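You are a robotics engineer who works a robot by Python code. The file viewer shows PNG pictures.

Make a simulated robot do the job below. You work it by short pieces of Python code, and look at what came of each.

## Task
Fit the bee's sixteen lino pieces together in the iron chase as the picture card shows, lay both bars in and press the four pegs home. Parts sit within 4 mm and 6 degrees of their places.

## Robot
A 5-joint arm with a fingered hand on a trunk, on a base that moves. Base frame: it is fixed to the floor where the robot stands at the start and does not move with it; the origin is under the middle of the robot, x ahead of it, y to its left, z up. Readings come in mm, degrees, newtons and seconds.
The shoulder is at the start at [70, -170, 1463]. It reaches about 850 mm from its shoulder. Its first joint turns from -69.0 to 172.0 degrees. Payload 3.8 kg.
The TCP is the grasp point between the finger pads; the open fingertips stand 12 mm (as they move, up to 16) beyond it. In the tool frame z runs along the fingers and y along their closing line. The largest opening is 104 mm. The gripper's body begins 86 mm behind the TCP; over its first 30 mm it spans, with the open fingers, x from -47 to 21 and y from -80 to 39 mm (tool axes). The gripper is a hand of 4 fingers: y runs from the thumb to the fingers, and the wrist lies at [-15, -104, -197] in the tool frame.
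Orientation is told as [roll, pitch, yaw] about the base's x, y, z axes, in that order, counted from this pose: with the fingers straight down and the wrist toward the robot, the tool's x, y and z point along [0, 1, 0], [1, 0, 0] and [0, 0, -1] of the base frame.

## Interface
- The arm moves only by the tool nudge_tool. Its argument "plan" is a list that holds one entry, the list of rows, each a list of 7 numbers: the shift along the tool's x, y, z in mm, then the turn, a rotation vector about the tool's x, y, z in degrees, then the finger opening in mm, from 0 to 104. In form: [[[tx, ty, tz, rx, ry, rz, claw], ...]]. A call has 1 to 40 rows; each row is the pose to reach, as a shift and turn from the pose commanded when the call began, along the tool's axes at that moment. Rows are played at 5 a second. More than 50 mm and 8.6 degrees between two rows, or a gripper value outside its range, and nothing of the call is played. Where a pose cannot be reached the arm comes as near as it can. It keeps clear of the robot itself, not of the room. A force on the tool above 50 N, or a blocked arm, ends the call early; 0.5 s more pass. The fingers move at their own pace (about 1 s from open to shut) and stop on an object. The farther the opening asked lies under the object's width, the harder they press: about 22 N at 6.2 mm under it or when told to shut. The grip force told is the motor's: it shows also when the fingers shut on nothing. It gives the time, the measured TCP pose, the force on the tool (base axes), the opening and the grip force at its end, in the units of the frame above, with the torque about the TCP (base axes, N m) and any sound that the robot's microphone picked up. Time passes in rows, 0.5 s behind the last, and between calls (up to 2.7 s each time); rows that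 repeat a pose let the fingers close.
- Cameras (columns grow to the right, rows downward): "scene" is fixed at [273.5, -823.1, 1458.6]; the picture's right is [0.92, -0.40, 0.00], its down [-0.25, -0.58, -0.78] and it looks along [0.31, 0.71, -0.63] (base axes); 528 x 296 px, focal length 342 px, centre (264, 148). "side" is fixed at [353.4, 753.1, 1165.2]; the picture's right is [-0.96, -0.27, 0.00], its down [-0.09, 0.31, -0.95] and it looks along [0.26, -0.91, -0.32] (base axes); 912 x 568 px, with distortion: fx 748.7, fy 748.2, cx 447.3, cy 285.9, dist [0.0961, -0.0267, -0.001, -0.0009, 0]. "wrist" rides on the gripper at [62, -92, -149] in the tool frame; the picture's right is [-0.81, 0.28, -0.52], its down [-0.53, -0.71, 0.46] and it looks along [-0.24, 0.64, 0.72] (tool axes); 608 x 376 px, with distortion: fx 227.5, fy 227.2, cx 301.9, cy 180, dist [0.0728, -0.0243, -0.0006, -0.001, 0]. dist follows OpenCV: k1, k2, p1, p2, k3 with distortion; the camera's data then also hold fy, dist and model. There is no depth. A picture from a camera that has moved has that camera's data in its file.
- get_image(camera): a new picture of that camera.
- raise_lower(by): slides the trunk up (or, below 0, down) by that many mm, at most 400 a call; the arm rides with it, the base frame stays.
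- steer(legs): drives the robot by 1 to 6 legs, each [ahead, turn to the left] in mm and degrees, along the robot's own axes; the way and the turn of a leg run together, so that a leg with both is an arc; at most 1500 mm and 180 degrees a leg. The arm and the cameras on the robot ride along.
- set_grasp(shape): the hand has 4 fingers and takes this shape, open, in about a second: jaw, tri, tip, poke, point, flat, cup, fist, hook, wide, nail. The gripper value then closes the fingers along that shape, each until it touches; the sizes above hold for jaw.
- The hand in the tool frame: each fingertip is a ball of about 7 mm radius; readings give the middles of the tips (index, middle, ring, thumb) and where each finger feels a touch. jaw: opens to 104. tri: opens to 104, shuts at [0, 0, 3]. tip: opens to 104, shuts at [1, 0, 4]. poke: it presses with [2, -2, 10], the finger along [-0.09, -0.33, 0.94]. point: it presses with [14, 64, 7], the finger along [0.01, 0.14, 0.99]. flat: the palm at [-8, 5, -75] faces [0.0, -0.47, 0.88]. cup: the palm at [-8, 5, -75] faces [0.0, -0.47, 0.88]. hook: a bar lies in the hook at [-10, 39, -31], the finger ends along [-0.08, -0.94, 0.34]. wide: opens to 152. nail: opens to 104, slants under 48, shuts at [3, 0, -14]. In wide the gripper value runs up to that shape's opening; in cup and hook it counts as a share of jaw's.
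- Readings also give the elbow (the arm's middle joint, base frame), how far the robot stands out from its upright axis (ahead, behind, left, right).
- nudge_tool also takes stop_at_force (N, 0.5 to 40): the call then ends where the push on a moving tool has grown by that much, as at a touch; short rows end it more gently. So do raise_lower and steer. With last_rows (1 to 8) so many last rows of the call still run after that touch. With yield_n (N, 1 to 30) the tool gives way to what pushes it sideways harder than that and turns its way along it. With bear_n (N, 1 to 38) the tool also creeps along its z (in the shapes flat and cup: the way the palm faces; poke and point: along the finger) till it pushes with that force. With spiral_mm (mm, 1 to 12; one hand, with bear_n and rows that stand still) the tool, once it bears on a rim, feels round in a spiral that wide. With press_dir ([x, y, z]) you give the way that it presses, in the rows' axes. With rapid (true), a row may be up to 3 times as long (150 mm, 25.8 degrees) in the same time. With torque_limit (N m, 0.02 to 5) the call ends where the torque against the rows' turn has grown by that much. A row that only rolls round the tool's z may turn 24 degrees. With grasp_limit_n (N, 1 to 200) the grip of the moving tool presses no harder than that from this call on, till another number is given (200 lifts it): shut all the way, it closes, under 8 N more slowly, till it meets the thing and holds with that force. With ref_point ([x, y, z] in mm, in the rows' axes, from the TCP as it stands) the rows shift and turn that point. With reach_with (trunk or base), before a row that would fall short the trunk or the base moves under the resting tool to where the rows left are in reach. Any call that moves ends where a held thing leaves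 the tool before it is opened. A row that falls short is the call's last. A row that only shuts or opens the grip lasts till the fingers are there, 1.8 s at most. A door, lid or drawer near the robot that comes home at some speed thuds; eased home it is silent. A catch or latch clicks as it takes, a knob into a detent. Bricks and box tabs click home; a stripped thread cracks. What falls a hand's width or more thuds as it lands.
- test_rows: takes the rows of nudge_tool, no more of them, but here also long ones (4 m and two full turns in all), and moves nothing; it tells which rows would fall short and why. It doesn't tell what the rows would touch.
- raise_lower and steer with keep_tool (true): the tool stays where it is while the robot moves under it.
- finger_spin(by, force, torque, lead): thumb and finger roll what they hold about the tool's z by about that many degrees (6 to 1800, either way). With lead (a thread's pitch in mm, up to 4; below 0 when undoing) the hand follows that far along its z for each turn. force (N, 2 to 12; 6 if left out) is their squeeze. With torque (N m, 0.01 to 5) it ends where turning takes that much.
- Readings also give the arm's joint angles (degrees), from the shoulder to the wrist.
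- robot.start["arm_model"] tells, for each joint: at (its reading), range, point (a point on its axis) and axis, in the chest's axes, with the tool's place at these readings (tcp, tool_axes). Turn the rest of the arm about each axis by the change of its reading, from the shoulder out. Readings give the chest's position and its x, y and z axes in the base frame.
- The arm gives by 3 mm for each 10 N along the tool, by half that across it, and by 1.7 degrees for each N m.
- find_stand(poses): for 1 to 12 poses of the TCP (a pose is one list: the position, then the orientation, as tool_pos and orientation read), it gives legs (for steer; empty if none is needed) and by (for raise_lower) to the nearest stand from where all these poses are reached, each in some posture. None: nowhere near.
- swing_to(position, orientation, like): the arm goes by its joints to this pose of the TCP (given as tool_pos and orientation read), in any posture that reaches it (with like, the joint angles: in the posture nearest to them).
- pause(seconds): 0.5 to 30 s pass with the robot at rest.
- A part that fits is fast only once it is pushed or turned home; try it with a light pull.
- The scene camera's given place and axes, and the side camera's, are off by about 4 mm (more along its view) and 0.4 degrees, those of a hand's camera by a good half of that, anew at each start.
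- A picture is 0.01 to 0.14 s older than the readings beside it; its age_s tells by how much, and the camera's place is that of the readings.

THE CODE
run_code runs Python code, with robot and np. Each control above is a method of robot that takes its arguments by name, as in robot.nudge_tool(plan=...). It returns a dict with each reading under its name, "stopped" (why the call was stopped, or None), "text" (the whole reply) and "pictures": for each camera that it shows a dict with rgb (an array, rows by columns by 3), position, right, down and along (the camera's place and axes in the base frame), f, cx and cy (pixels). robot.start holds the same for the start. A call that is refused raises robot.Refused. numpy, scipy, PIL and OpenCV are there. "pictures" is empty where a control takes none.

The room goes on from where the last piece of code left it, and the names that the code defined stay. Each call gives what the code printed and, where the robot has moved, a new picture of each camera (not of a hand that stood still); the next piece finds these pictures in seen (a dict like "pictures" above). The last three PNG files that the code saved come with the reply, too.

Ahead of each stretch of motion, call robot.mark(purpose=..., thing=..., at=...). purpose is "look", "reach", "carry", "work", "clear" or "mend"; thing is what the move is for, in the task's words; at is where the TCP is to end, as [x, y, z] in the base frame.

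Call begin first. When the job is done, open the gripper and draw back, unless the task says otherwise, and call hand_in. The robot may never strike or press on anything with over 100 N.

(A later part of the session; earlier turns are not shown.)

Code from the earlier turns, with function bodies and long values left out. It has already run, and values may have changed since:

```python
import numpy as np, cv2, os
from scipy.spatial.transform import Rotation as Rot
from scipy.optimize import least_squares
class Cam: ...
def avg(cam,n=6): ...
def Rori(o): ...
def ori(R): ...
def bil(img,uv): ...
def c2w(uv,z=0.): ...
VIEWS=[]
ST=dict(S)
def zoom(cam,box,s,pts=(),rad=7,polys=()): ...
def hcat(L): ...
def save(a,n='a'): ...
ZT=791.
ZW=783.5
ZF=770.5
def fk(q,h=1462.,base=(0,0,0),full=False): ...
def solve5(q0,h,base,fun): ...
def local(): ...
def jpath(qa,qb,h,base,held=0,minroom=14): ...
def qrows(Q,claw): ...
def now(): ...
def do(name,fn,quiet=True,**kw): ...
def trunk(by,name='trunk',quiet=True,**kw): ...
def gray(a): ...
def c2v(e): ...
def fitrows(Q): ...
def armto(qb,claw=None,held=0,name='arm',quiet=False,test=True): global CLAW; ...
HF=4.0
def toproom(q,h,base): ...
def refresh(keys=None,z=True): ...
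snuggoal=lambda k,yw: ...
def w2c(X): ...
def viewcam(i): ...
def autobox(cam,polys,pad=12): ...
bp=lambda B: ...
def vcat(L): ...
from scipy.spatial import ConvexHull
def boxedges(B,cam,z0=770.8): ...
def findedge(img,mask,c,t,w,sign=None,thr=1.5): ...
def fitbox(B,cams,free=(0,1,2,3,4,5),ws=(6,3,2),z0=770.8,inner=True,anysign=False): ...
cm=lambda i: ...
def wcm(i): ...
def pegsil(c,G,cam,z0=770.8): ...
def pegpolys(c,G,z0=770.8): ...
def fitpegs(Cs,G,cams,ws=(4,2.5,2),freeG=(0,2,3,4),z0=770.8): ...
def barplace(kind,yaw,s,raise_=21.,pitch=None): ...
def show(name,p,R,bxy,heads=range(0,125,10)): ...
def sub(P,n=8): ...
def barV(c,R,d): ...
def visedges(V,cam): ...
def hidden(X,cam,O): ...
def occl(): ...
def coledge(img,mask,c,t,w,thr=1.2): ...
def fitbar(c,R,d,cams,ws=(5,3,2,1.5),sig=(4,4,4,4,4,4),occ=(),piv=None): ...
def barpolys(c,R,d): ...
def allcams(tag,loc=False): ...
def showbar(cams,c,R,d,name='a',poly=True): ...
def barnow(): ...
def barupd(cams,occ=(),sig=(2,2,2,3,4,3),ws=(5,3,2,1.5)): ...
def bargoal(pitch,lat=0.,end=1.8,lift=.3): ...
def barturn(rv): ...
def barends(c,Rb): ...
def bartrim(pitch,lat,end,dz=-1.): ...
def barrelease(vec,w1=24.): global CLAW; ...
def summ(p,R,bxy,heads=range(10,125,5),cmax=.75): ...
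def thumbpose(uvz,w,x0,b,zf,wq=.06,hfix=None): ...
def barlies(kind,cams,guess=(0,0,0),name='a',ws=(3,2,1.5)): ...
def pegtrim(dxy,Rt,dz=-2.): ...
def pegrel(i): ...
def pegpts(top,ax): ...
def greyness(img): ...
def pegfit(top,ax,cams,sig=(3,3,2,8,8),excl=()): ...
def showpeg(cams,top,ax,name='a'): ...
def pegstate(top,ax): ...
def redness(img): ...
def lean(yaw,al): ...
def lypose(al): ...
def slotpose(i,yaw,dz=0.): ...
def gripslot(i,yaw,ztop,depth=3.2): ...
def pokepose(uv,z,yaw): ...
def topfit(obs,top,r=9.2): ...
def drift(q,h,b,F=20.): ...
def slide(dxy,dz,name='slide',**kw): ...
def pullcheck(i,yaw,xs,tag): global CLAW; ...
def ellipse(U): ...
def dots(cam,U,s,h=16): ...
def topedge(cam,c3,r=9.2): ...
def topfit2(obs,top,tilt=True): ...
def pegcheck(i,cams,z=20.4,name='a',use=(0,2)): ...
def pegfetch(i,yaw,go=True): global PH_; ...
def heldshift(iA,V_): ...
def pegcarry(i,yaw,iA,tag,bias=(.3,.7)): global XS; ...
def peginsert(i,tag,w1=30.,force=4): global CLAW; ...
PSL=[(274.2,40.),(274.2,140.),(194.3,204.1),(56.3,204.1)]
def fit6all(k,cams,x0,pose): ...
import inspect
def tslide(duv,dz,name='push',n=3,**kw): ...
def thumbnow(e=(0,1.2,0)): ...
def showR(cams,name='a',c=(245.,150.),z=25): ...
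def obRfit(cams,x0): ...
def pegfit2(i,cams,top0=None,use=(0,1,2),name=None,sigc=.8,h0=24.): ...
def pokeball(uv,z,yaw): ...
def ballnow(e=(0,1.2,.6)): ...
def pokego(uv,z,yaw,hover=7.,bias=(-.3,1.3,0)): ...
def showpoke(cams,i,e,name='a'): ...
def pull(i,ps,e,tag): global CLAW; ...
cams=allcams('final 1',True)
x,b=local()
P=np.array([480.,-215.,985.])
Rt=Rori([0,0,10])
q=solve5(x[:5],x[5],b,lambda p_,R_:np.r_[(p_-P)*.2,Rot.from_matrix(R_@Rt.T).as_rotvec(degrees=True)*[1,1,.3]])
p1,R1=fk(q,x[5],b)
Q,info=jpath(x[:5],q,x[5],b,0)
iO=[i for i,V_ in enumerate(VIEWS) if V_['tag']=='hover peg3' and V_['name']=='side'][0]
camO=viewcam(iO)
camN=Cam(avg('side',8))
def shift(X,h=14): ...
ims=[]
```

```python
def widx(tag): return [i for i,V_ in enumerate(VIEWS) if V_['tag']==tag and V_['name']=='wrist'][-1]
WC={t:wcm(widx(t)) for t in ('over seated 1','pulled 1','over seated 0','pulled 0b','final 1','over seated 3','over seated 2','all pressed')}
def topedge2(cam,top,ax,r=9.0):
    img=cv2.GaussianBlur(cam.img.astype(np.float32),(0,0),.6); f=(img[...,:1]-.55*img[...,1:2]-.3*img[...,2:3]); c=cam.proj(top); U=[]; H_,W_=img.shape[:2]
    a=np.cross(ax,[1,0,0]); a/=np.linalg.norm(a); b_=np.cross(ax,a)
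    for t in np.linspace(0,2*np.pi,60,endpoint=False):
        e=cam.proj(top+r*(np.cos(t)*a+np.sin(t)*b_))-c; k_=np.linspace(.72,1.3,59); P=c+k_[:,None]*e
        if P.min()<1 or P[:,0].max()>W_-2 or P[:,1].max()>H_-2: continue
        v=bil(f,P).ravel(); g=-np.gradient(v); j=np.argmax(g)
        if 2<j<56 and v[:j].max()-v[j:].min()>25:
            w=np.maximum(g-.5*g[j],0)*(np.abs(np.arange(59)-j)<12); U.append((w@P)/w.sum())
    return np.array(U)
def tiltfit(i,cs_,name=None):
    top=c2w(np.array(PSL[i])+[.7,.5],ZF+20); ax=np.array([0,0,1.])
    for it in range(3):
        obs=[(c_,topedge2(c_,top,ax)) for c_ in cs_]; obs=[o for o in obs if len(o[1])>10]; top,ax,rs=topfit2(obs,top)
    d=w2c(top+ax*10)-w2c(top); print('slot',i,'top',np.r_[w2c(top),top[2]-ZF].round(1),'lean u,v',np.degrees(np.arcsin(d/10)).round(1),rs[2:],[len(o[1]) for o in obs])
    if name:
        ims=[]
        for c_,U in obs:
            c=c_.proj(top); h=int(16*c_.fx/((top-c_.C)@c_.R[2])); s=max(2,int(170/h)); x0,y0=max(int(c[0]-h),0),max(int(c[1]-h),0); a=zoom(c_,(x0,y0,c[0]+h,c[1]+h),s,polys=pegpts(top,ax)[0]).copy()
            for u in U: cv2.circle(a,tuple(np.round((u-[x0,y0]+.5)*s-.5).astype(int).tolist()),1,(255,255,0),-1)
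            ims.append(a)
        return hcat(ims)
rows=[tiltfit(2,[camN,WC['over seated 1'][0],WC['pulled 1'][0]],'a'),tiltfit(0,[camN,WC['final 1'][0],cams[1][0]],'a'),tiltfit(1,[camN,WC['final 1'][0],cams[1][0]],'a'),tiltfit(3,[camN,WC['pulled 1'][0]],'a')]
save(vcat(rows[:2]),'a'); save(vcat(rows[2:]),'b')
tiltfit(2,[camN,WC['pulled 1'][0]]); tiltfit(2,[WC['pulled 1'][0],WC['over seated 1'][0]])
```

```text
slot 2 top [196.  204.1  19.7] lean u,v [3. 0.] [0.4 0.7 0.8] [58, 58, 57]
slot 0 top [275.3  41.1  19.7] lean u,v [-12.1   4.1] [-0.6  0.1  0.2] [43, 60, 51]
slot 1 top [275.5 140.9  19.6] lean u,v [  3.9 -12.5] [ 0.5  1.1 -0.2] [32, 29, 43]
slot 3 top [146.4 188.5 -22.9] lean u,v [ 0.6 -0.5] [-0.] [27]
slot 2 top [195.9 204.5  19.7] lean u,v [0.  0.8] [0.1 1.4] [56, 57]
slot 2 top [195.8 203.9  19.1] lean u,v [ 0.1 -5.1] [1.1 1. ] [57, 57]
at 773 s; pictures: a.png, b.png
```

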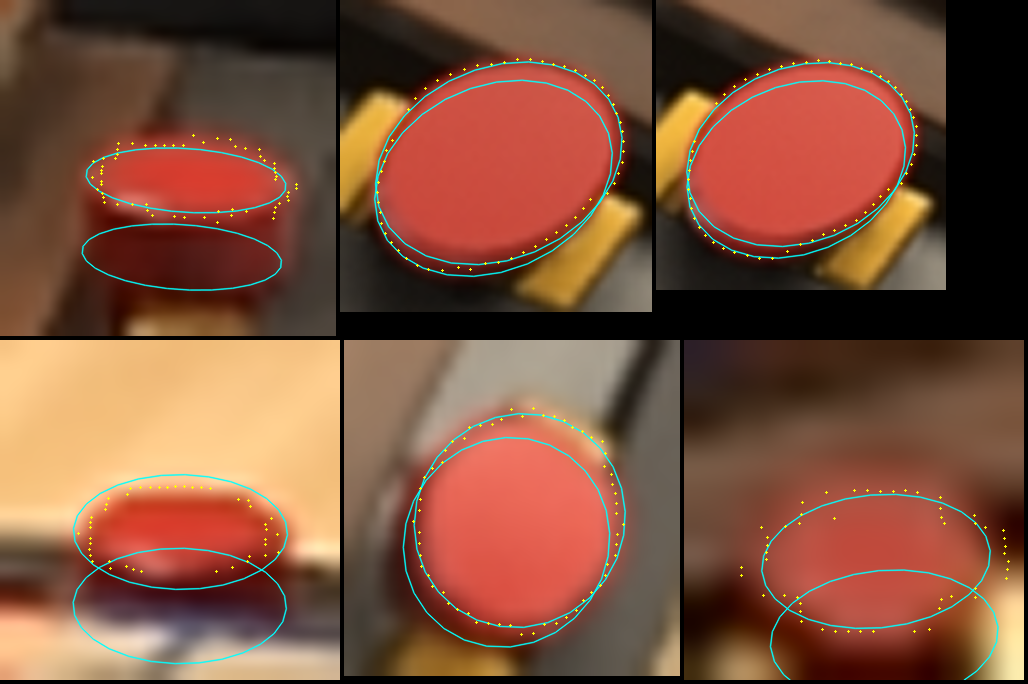

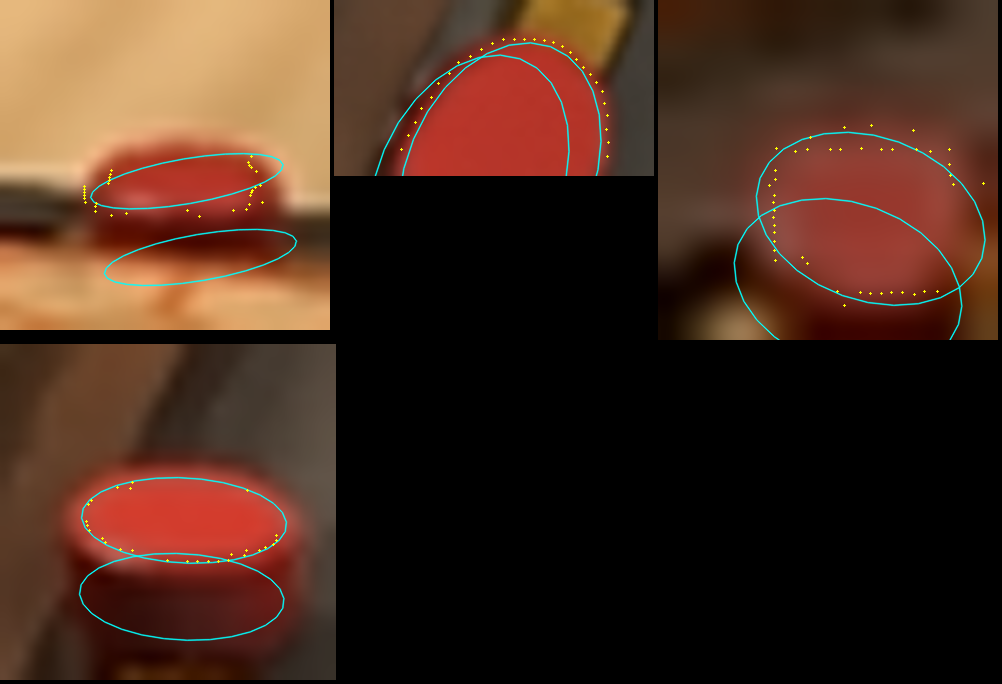

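```python
def lum(im): im=im.astype(np.float32); return .299*im[...,0]+.587*im[...,1]+.114*im[...,2]
iB=[i for i,V_ in enumerate(VIEWS) if V_['name']=='side' and V_['tag']=='held peg1'][0]; camB=viewcam(iB)
camN=Cam(avg('side',12)); camN.C=camO.C; camN.R=camO.R
def rendfit(i,cam,camBg,h=19.8,show=False):
    top0=c2w(np.array(PSL[i])+[.7,.6],ZF+h); c=cam.proj(top0); s=cam.fx/((top0-cam.C)@cam.R[2]); x0,x1,y0,y1=int(c[0]-13*s),int(c[0]+13*s)+1,int(c[1]-7*s),int(c[1]+6.5*s)+1; K=6
    I=lum(cam.img)[y0:y1,x0:x1]; Bg=lum(camBg.img)[y0:y1,x0:x1]; xx,yy=np.meshgrid((np.arange((x1-x0)*K)+.5)/K-.5+x0,(np.arange((y1-y0)*K)+.5)/K-.5+y0); g=np.c_[xx.ravel(),yy.ravel()]
    def ins(P):
        eq=ConvexHull(cam.proj(P)).equations; return np.clip(.5-(g@eq[:,:2].T+eq[:,2]).max(1)*K,0,1).reshape(xx.shape)
    def model(x):
        top=top0+np.r_[c2v(x[:2])[:2],0]; ax=np.r_[c2v(np.sin(np.radians(x[2:4])))[:2],1.]; ax/=np.linalg.norm(ax); A,B=pegpts(top,ax); mt=ins(top+(A[0]-top)*x[5]); ma=np.maximum(ins(np.vstack([top+(A[0]-top)*x[5],A[0]-.8*ax,A[1]])),ins(np.vstack(B)))
        u=(xx-c[0])/s/9; d=lambda m:cv2.resize(cv2.GaussianBlur(m.astype(np.float32),(0,0),x[4]*K),(x1-x0,y1-y0),interpolation=cv2.INTER_AREA)
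        ms=ma-mt; a=d(ma); return np.stack([(1-a)*Bg,d(mt),d(ms),d(ms*u),d(ms*u*u)],-1).reshape(-1,5)
    def res(x):
        M=model(x-100); w=np.linalg.lstsq(M,I.ravel(),rcond=None)[0]; return np.r_[M@w-I.ravel(),(x[5]-100-.95)*100]
    r=least_squares(res,100+np.array([0,0,0,0,.45,.95]),diff_step=3e-4,loss='soft_l1',f_scale=4); x=r.x-100; print('slot',i,'du,dv',x[:2].round(2),'lean',x[2:4].round(1),'blur,r',x[4:].round(2),'rms',round(np.std(r.fun),1))
    M=model(x); w=np.linalg.lstsq(M,I.ravel(),rcond=None)[0]; z=lambda a:np.repeat(cv2.resize(np.clip(a,0,255).astype(np.uint8),None,fx=12,fy=12,interpolation=cv2.INTER_NEAREST)[...,None],3,2)
    return vcat([z(I),z((M@w).reshape(I.shape))])
ims=[rendfit(i,camN,camB) for i in (0,1,2)]
iB3=[i for i,V_ in enumerate(VIEWS) if V_['name']=='side' and V_['st']['t']<565][-1]; ims.append(rendfit(3,camN,viewcam(iB3)))
save(hcat(ims),'a')
```

```text
Traceback (most recent call last):
  File "code254", line 15, in rendfit
    r=least_squares(res,100+np.array([0,0,0,0,.45,.95]),diff_step=3e-4,loss='soft_l1',f_scale=4); x=r.x-100; print('slot',i,'du,dv',x[:2].round(2),'lean',x[2:4].round(1),'blur,r',x[4:].round(2),'rms',round(np.std(r.fun),1))
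  File "code254", line 14, in res
    M=model(x-100); w=np.linalg.lstsq(M,I.ravel(),rcond=None)[0]; return np.r_[M@w-I.ravel(),(x[5]-100-.95)*100]
  File "code254", line 12, in model
    ms=ma-mt; a=d(ma); return np.stack([(1-a)*Bg,d(mt),d(ms),d(ms*u),d(ms*u*u)],-1).reshape(-1,5)
                ~^^^^
  File "code254", line 11, in <lambda>
    u=(xx-c[0])/s/9; d=lambda m:cv2.resize(cv2.GaussianBlur(m.astype(np.float32),(0,0),x[4]*K),(x1-x0,y1-y0),interpolation=cv2.INTER_AREA)
                                           ~~~~~~~~~~~~~~~~^^^^^^^^^^^^^^^^^^^^^^^^^^^^^^^^^^^
cv2.error: OpenCV(4.12.0) /io/opencv/modules/imgproc/src/smooth.dispatch.cpp:293: error: (-215:Assertion failed) ksize.width > 0 && ksize.width % 2 == 1 && ksize.height > 0 && ksize.height % 2 == 1 in function 'createGaussianKernels'
at 773 s; pictures: none, as the robot has not moved
```

```python
src=inspect.getsource(rendfit).replace("diff_step=3e-4,","diff_step=3e-4,x_scale=[.5,.5,3,3,.1,.03],bounds=(100+np.array([-3,-3,-16,-16,.12,.85]),100+np.array([3,3,16,16,1.2,1.02])),")
exec(src)
ims=[rendfit(i,camN,camB) for i in (0,1,2)]
iB3=[i for i,V_ in enumerate(VIEWS) if V_['name']=='side' and V_['st']['t']<565][-1]; ims.append(rendfit(3,camN,viewcam(iB3)))
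save(hcat(ims),'a')
```

```text
slot 0 du,dv [0.14 0.92] lean [-4.9  0.5] blur,r [0.19 0.95] rms 10.7
slot 1 du,dv [0.06 0.09] lean [-4.8 -1.4] blur,r [0.26 0.96] rms 8.4
slot 2 du,dv [ 1.05 -0.16] lean [-2.9 -2.4] blur,r [0.12 1.02] rms 6.7
slot 3 du,dv [-0.08 -0.76] lean [-2.1 -2.8] blur,r [0.38 1.02] rms 6.1
at 773 s; pictures: a.png
```

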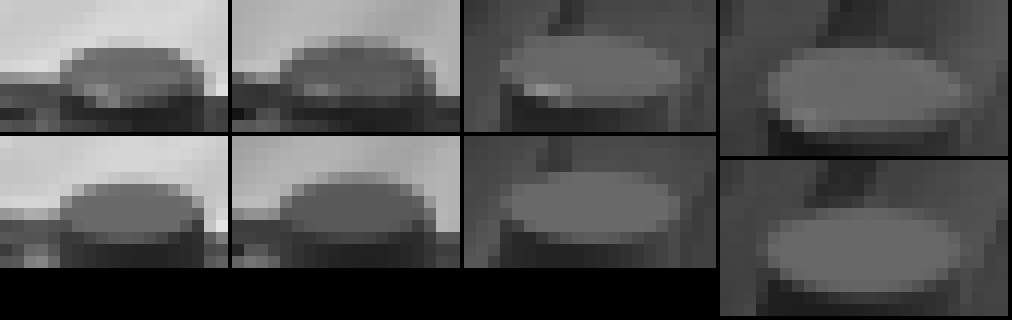

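```python
robot.mark(purpose='clear',thing='draw back from the finished chase',at=p1.round().tolist())
armto(q,100.,0)
cams=allcams('final 2',True); refresh()
barlies('S',cams,(0,0,0),None); barlies('L',cams,(0,-1.5,0),None)
print(ST['gripper_width'],ST.get('touch'),ST['wrist_force'])
# top-down view of the chase from the hand camera
cam=cams[2][0]; g=np.stack(np.meshgrid(np.arange(-20,302,1/3),np.arange(-20,232,1/3)),-1); uv=cam.proj(c2w(g.reshape(-1,2),ZT+HF)).reshape(g.shape).astype(np.float32)
save(cv2.remap(cam.img,uv[...,0],uv[...,1],cv2.INTER_CUBIC),'a')
c=camN; save(zoom(cams[0][0],(0,130,620,450),2),'b')
```

```text
arm t 774.7 {'room': 72, 'tilt': 3, 'length': 187, 'rows': 8} 8 dq 0.6
redL [-0.2, -0.5, -0.1]; otL [-0.5, -0.3, -0.0]; head [-1.0, -0.4, -0.1]; otR [-1.3, -0.2, -0.1]; redR [-1.4, -0.2, 0.2]; boL [-0.5, -1.0, -0.2]; wingL [-0.6, -0.6, 0.0]; thorax [-1.1, -0.2, -0.4]; abd [-1.1, -0.1, -0.2]; wingR [-1.4, 0.0, -0.1]; boR [-0.9, -0.6, 0.2]; obL [-0.6, -0.6, -0.1]; grL [-0.9, -0.4, 0.0]; tail [-1.2, -0.4, -0.1]; grR [-1.6, 0.3, -0.1]; obR [-1.8, 0.3, 0.0]; 
S centre [257.4  91. ] ends [257.7   2.7] [257.  179.3] [ 7 83 74] 0.23
L centre [124.9 183.6] ends [  0.9 182.8] [248.9 184.4] [30 46 38] 0.54
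95.8 None [-0.3, -0.2, 0.0]
at 775 s; pictures: scene, wrist, side, a.png, b.png
```

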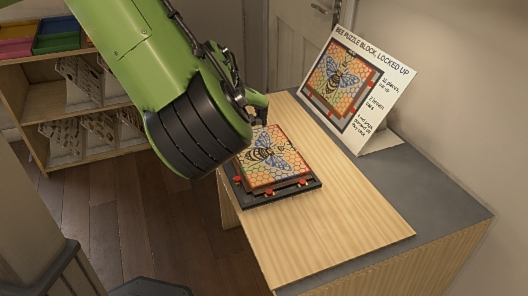

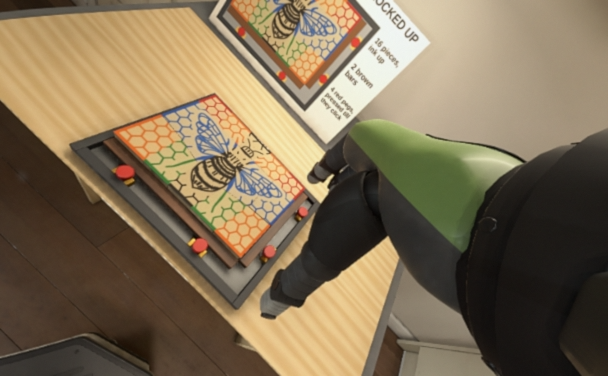

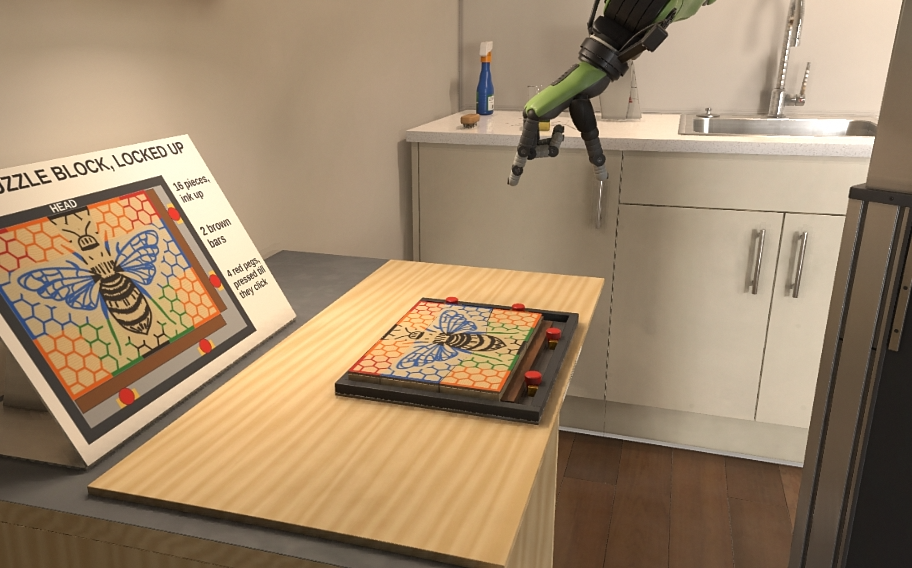

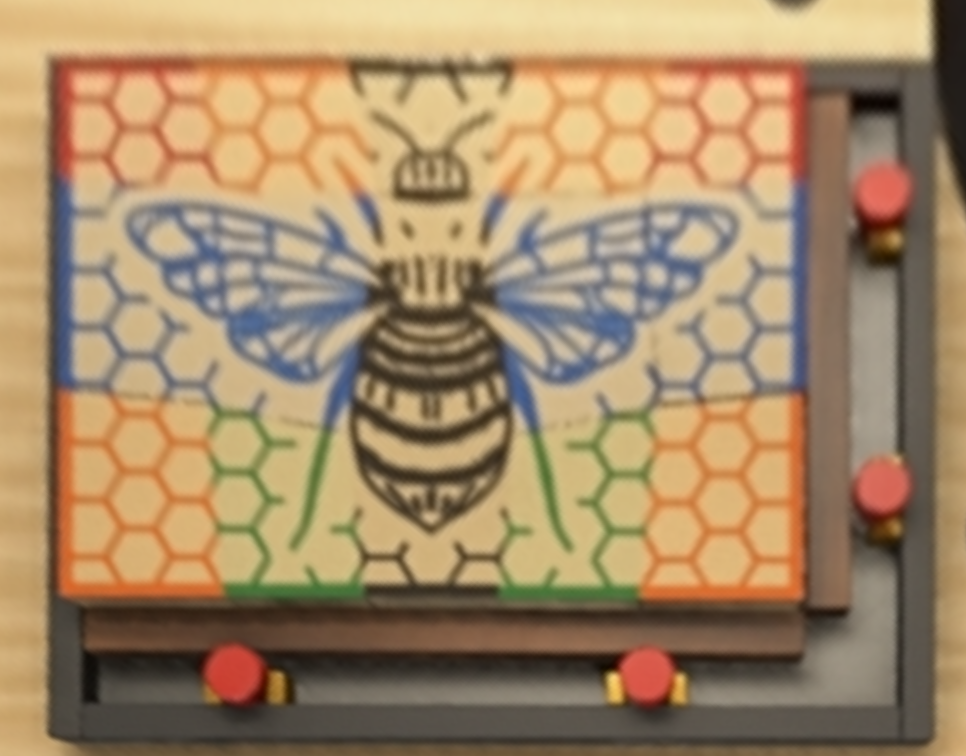

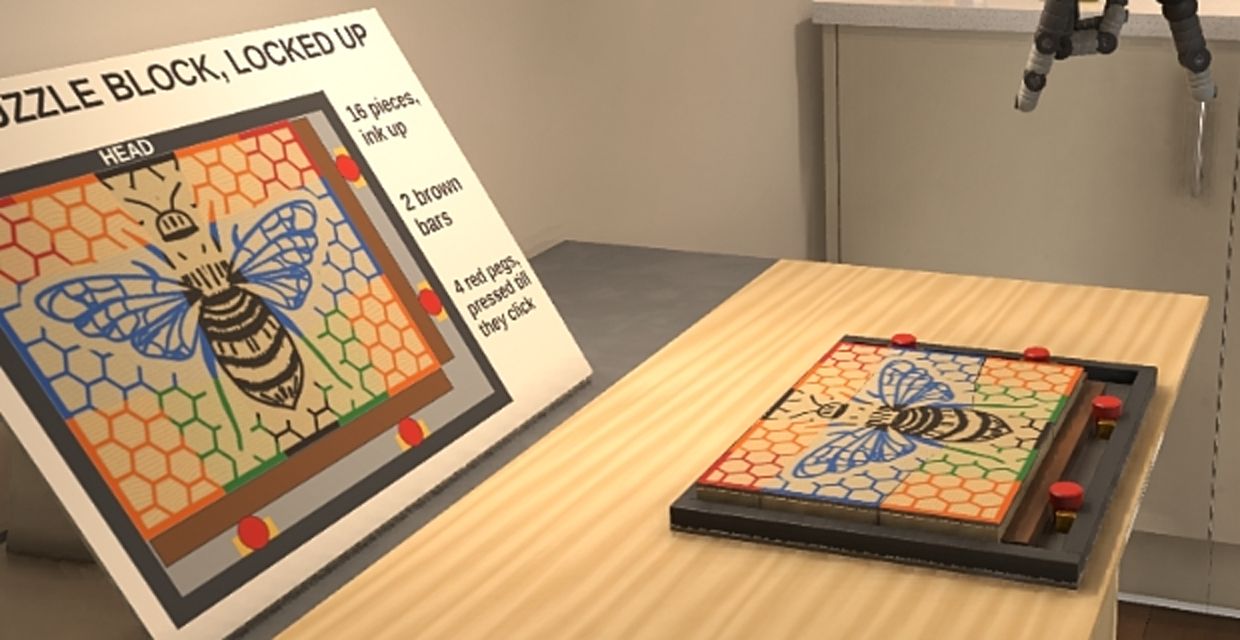

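```python
barlies('L',cams,(0,-1.2,0),'a',ws=(1.5,1.2,1.))
barlies('L',[WC['pulled 1'],WC['over seated 1']],(0,-1.2,0),'b',ws=(2,1.5,1.2))
barlies('L',[cams[0]],(0,-1.2,0),None,ws=(1.5,1.2,1.))
```

```text
L centre [125.3 186.9] ends [  1.3 186.1] [249.3 187.7] [58 47 59] 0.2
L centre [125.4 186.9] ends [  1.4 186.5] [249.4 187.3] [39 41] 0.28
L centre [125.2 187.2] ends [  1.2 186.5] [249.2 187.8] [65] 0.13
at 775 s; pictures: a.png, b.png
```

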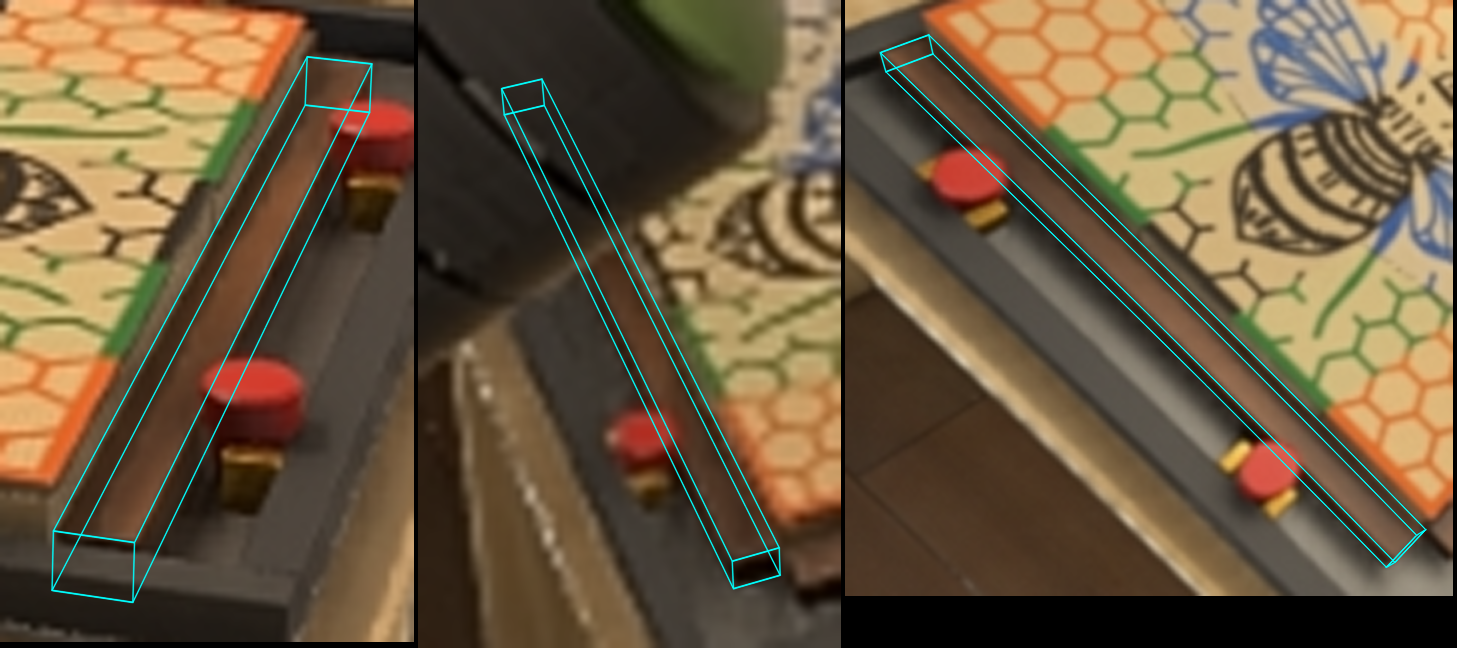

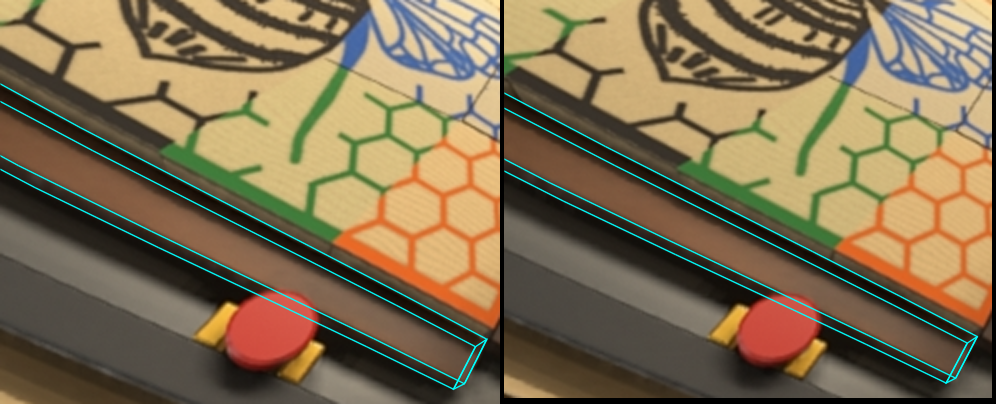

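Request:
hand_in()

```text
Handed in.
```

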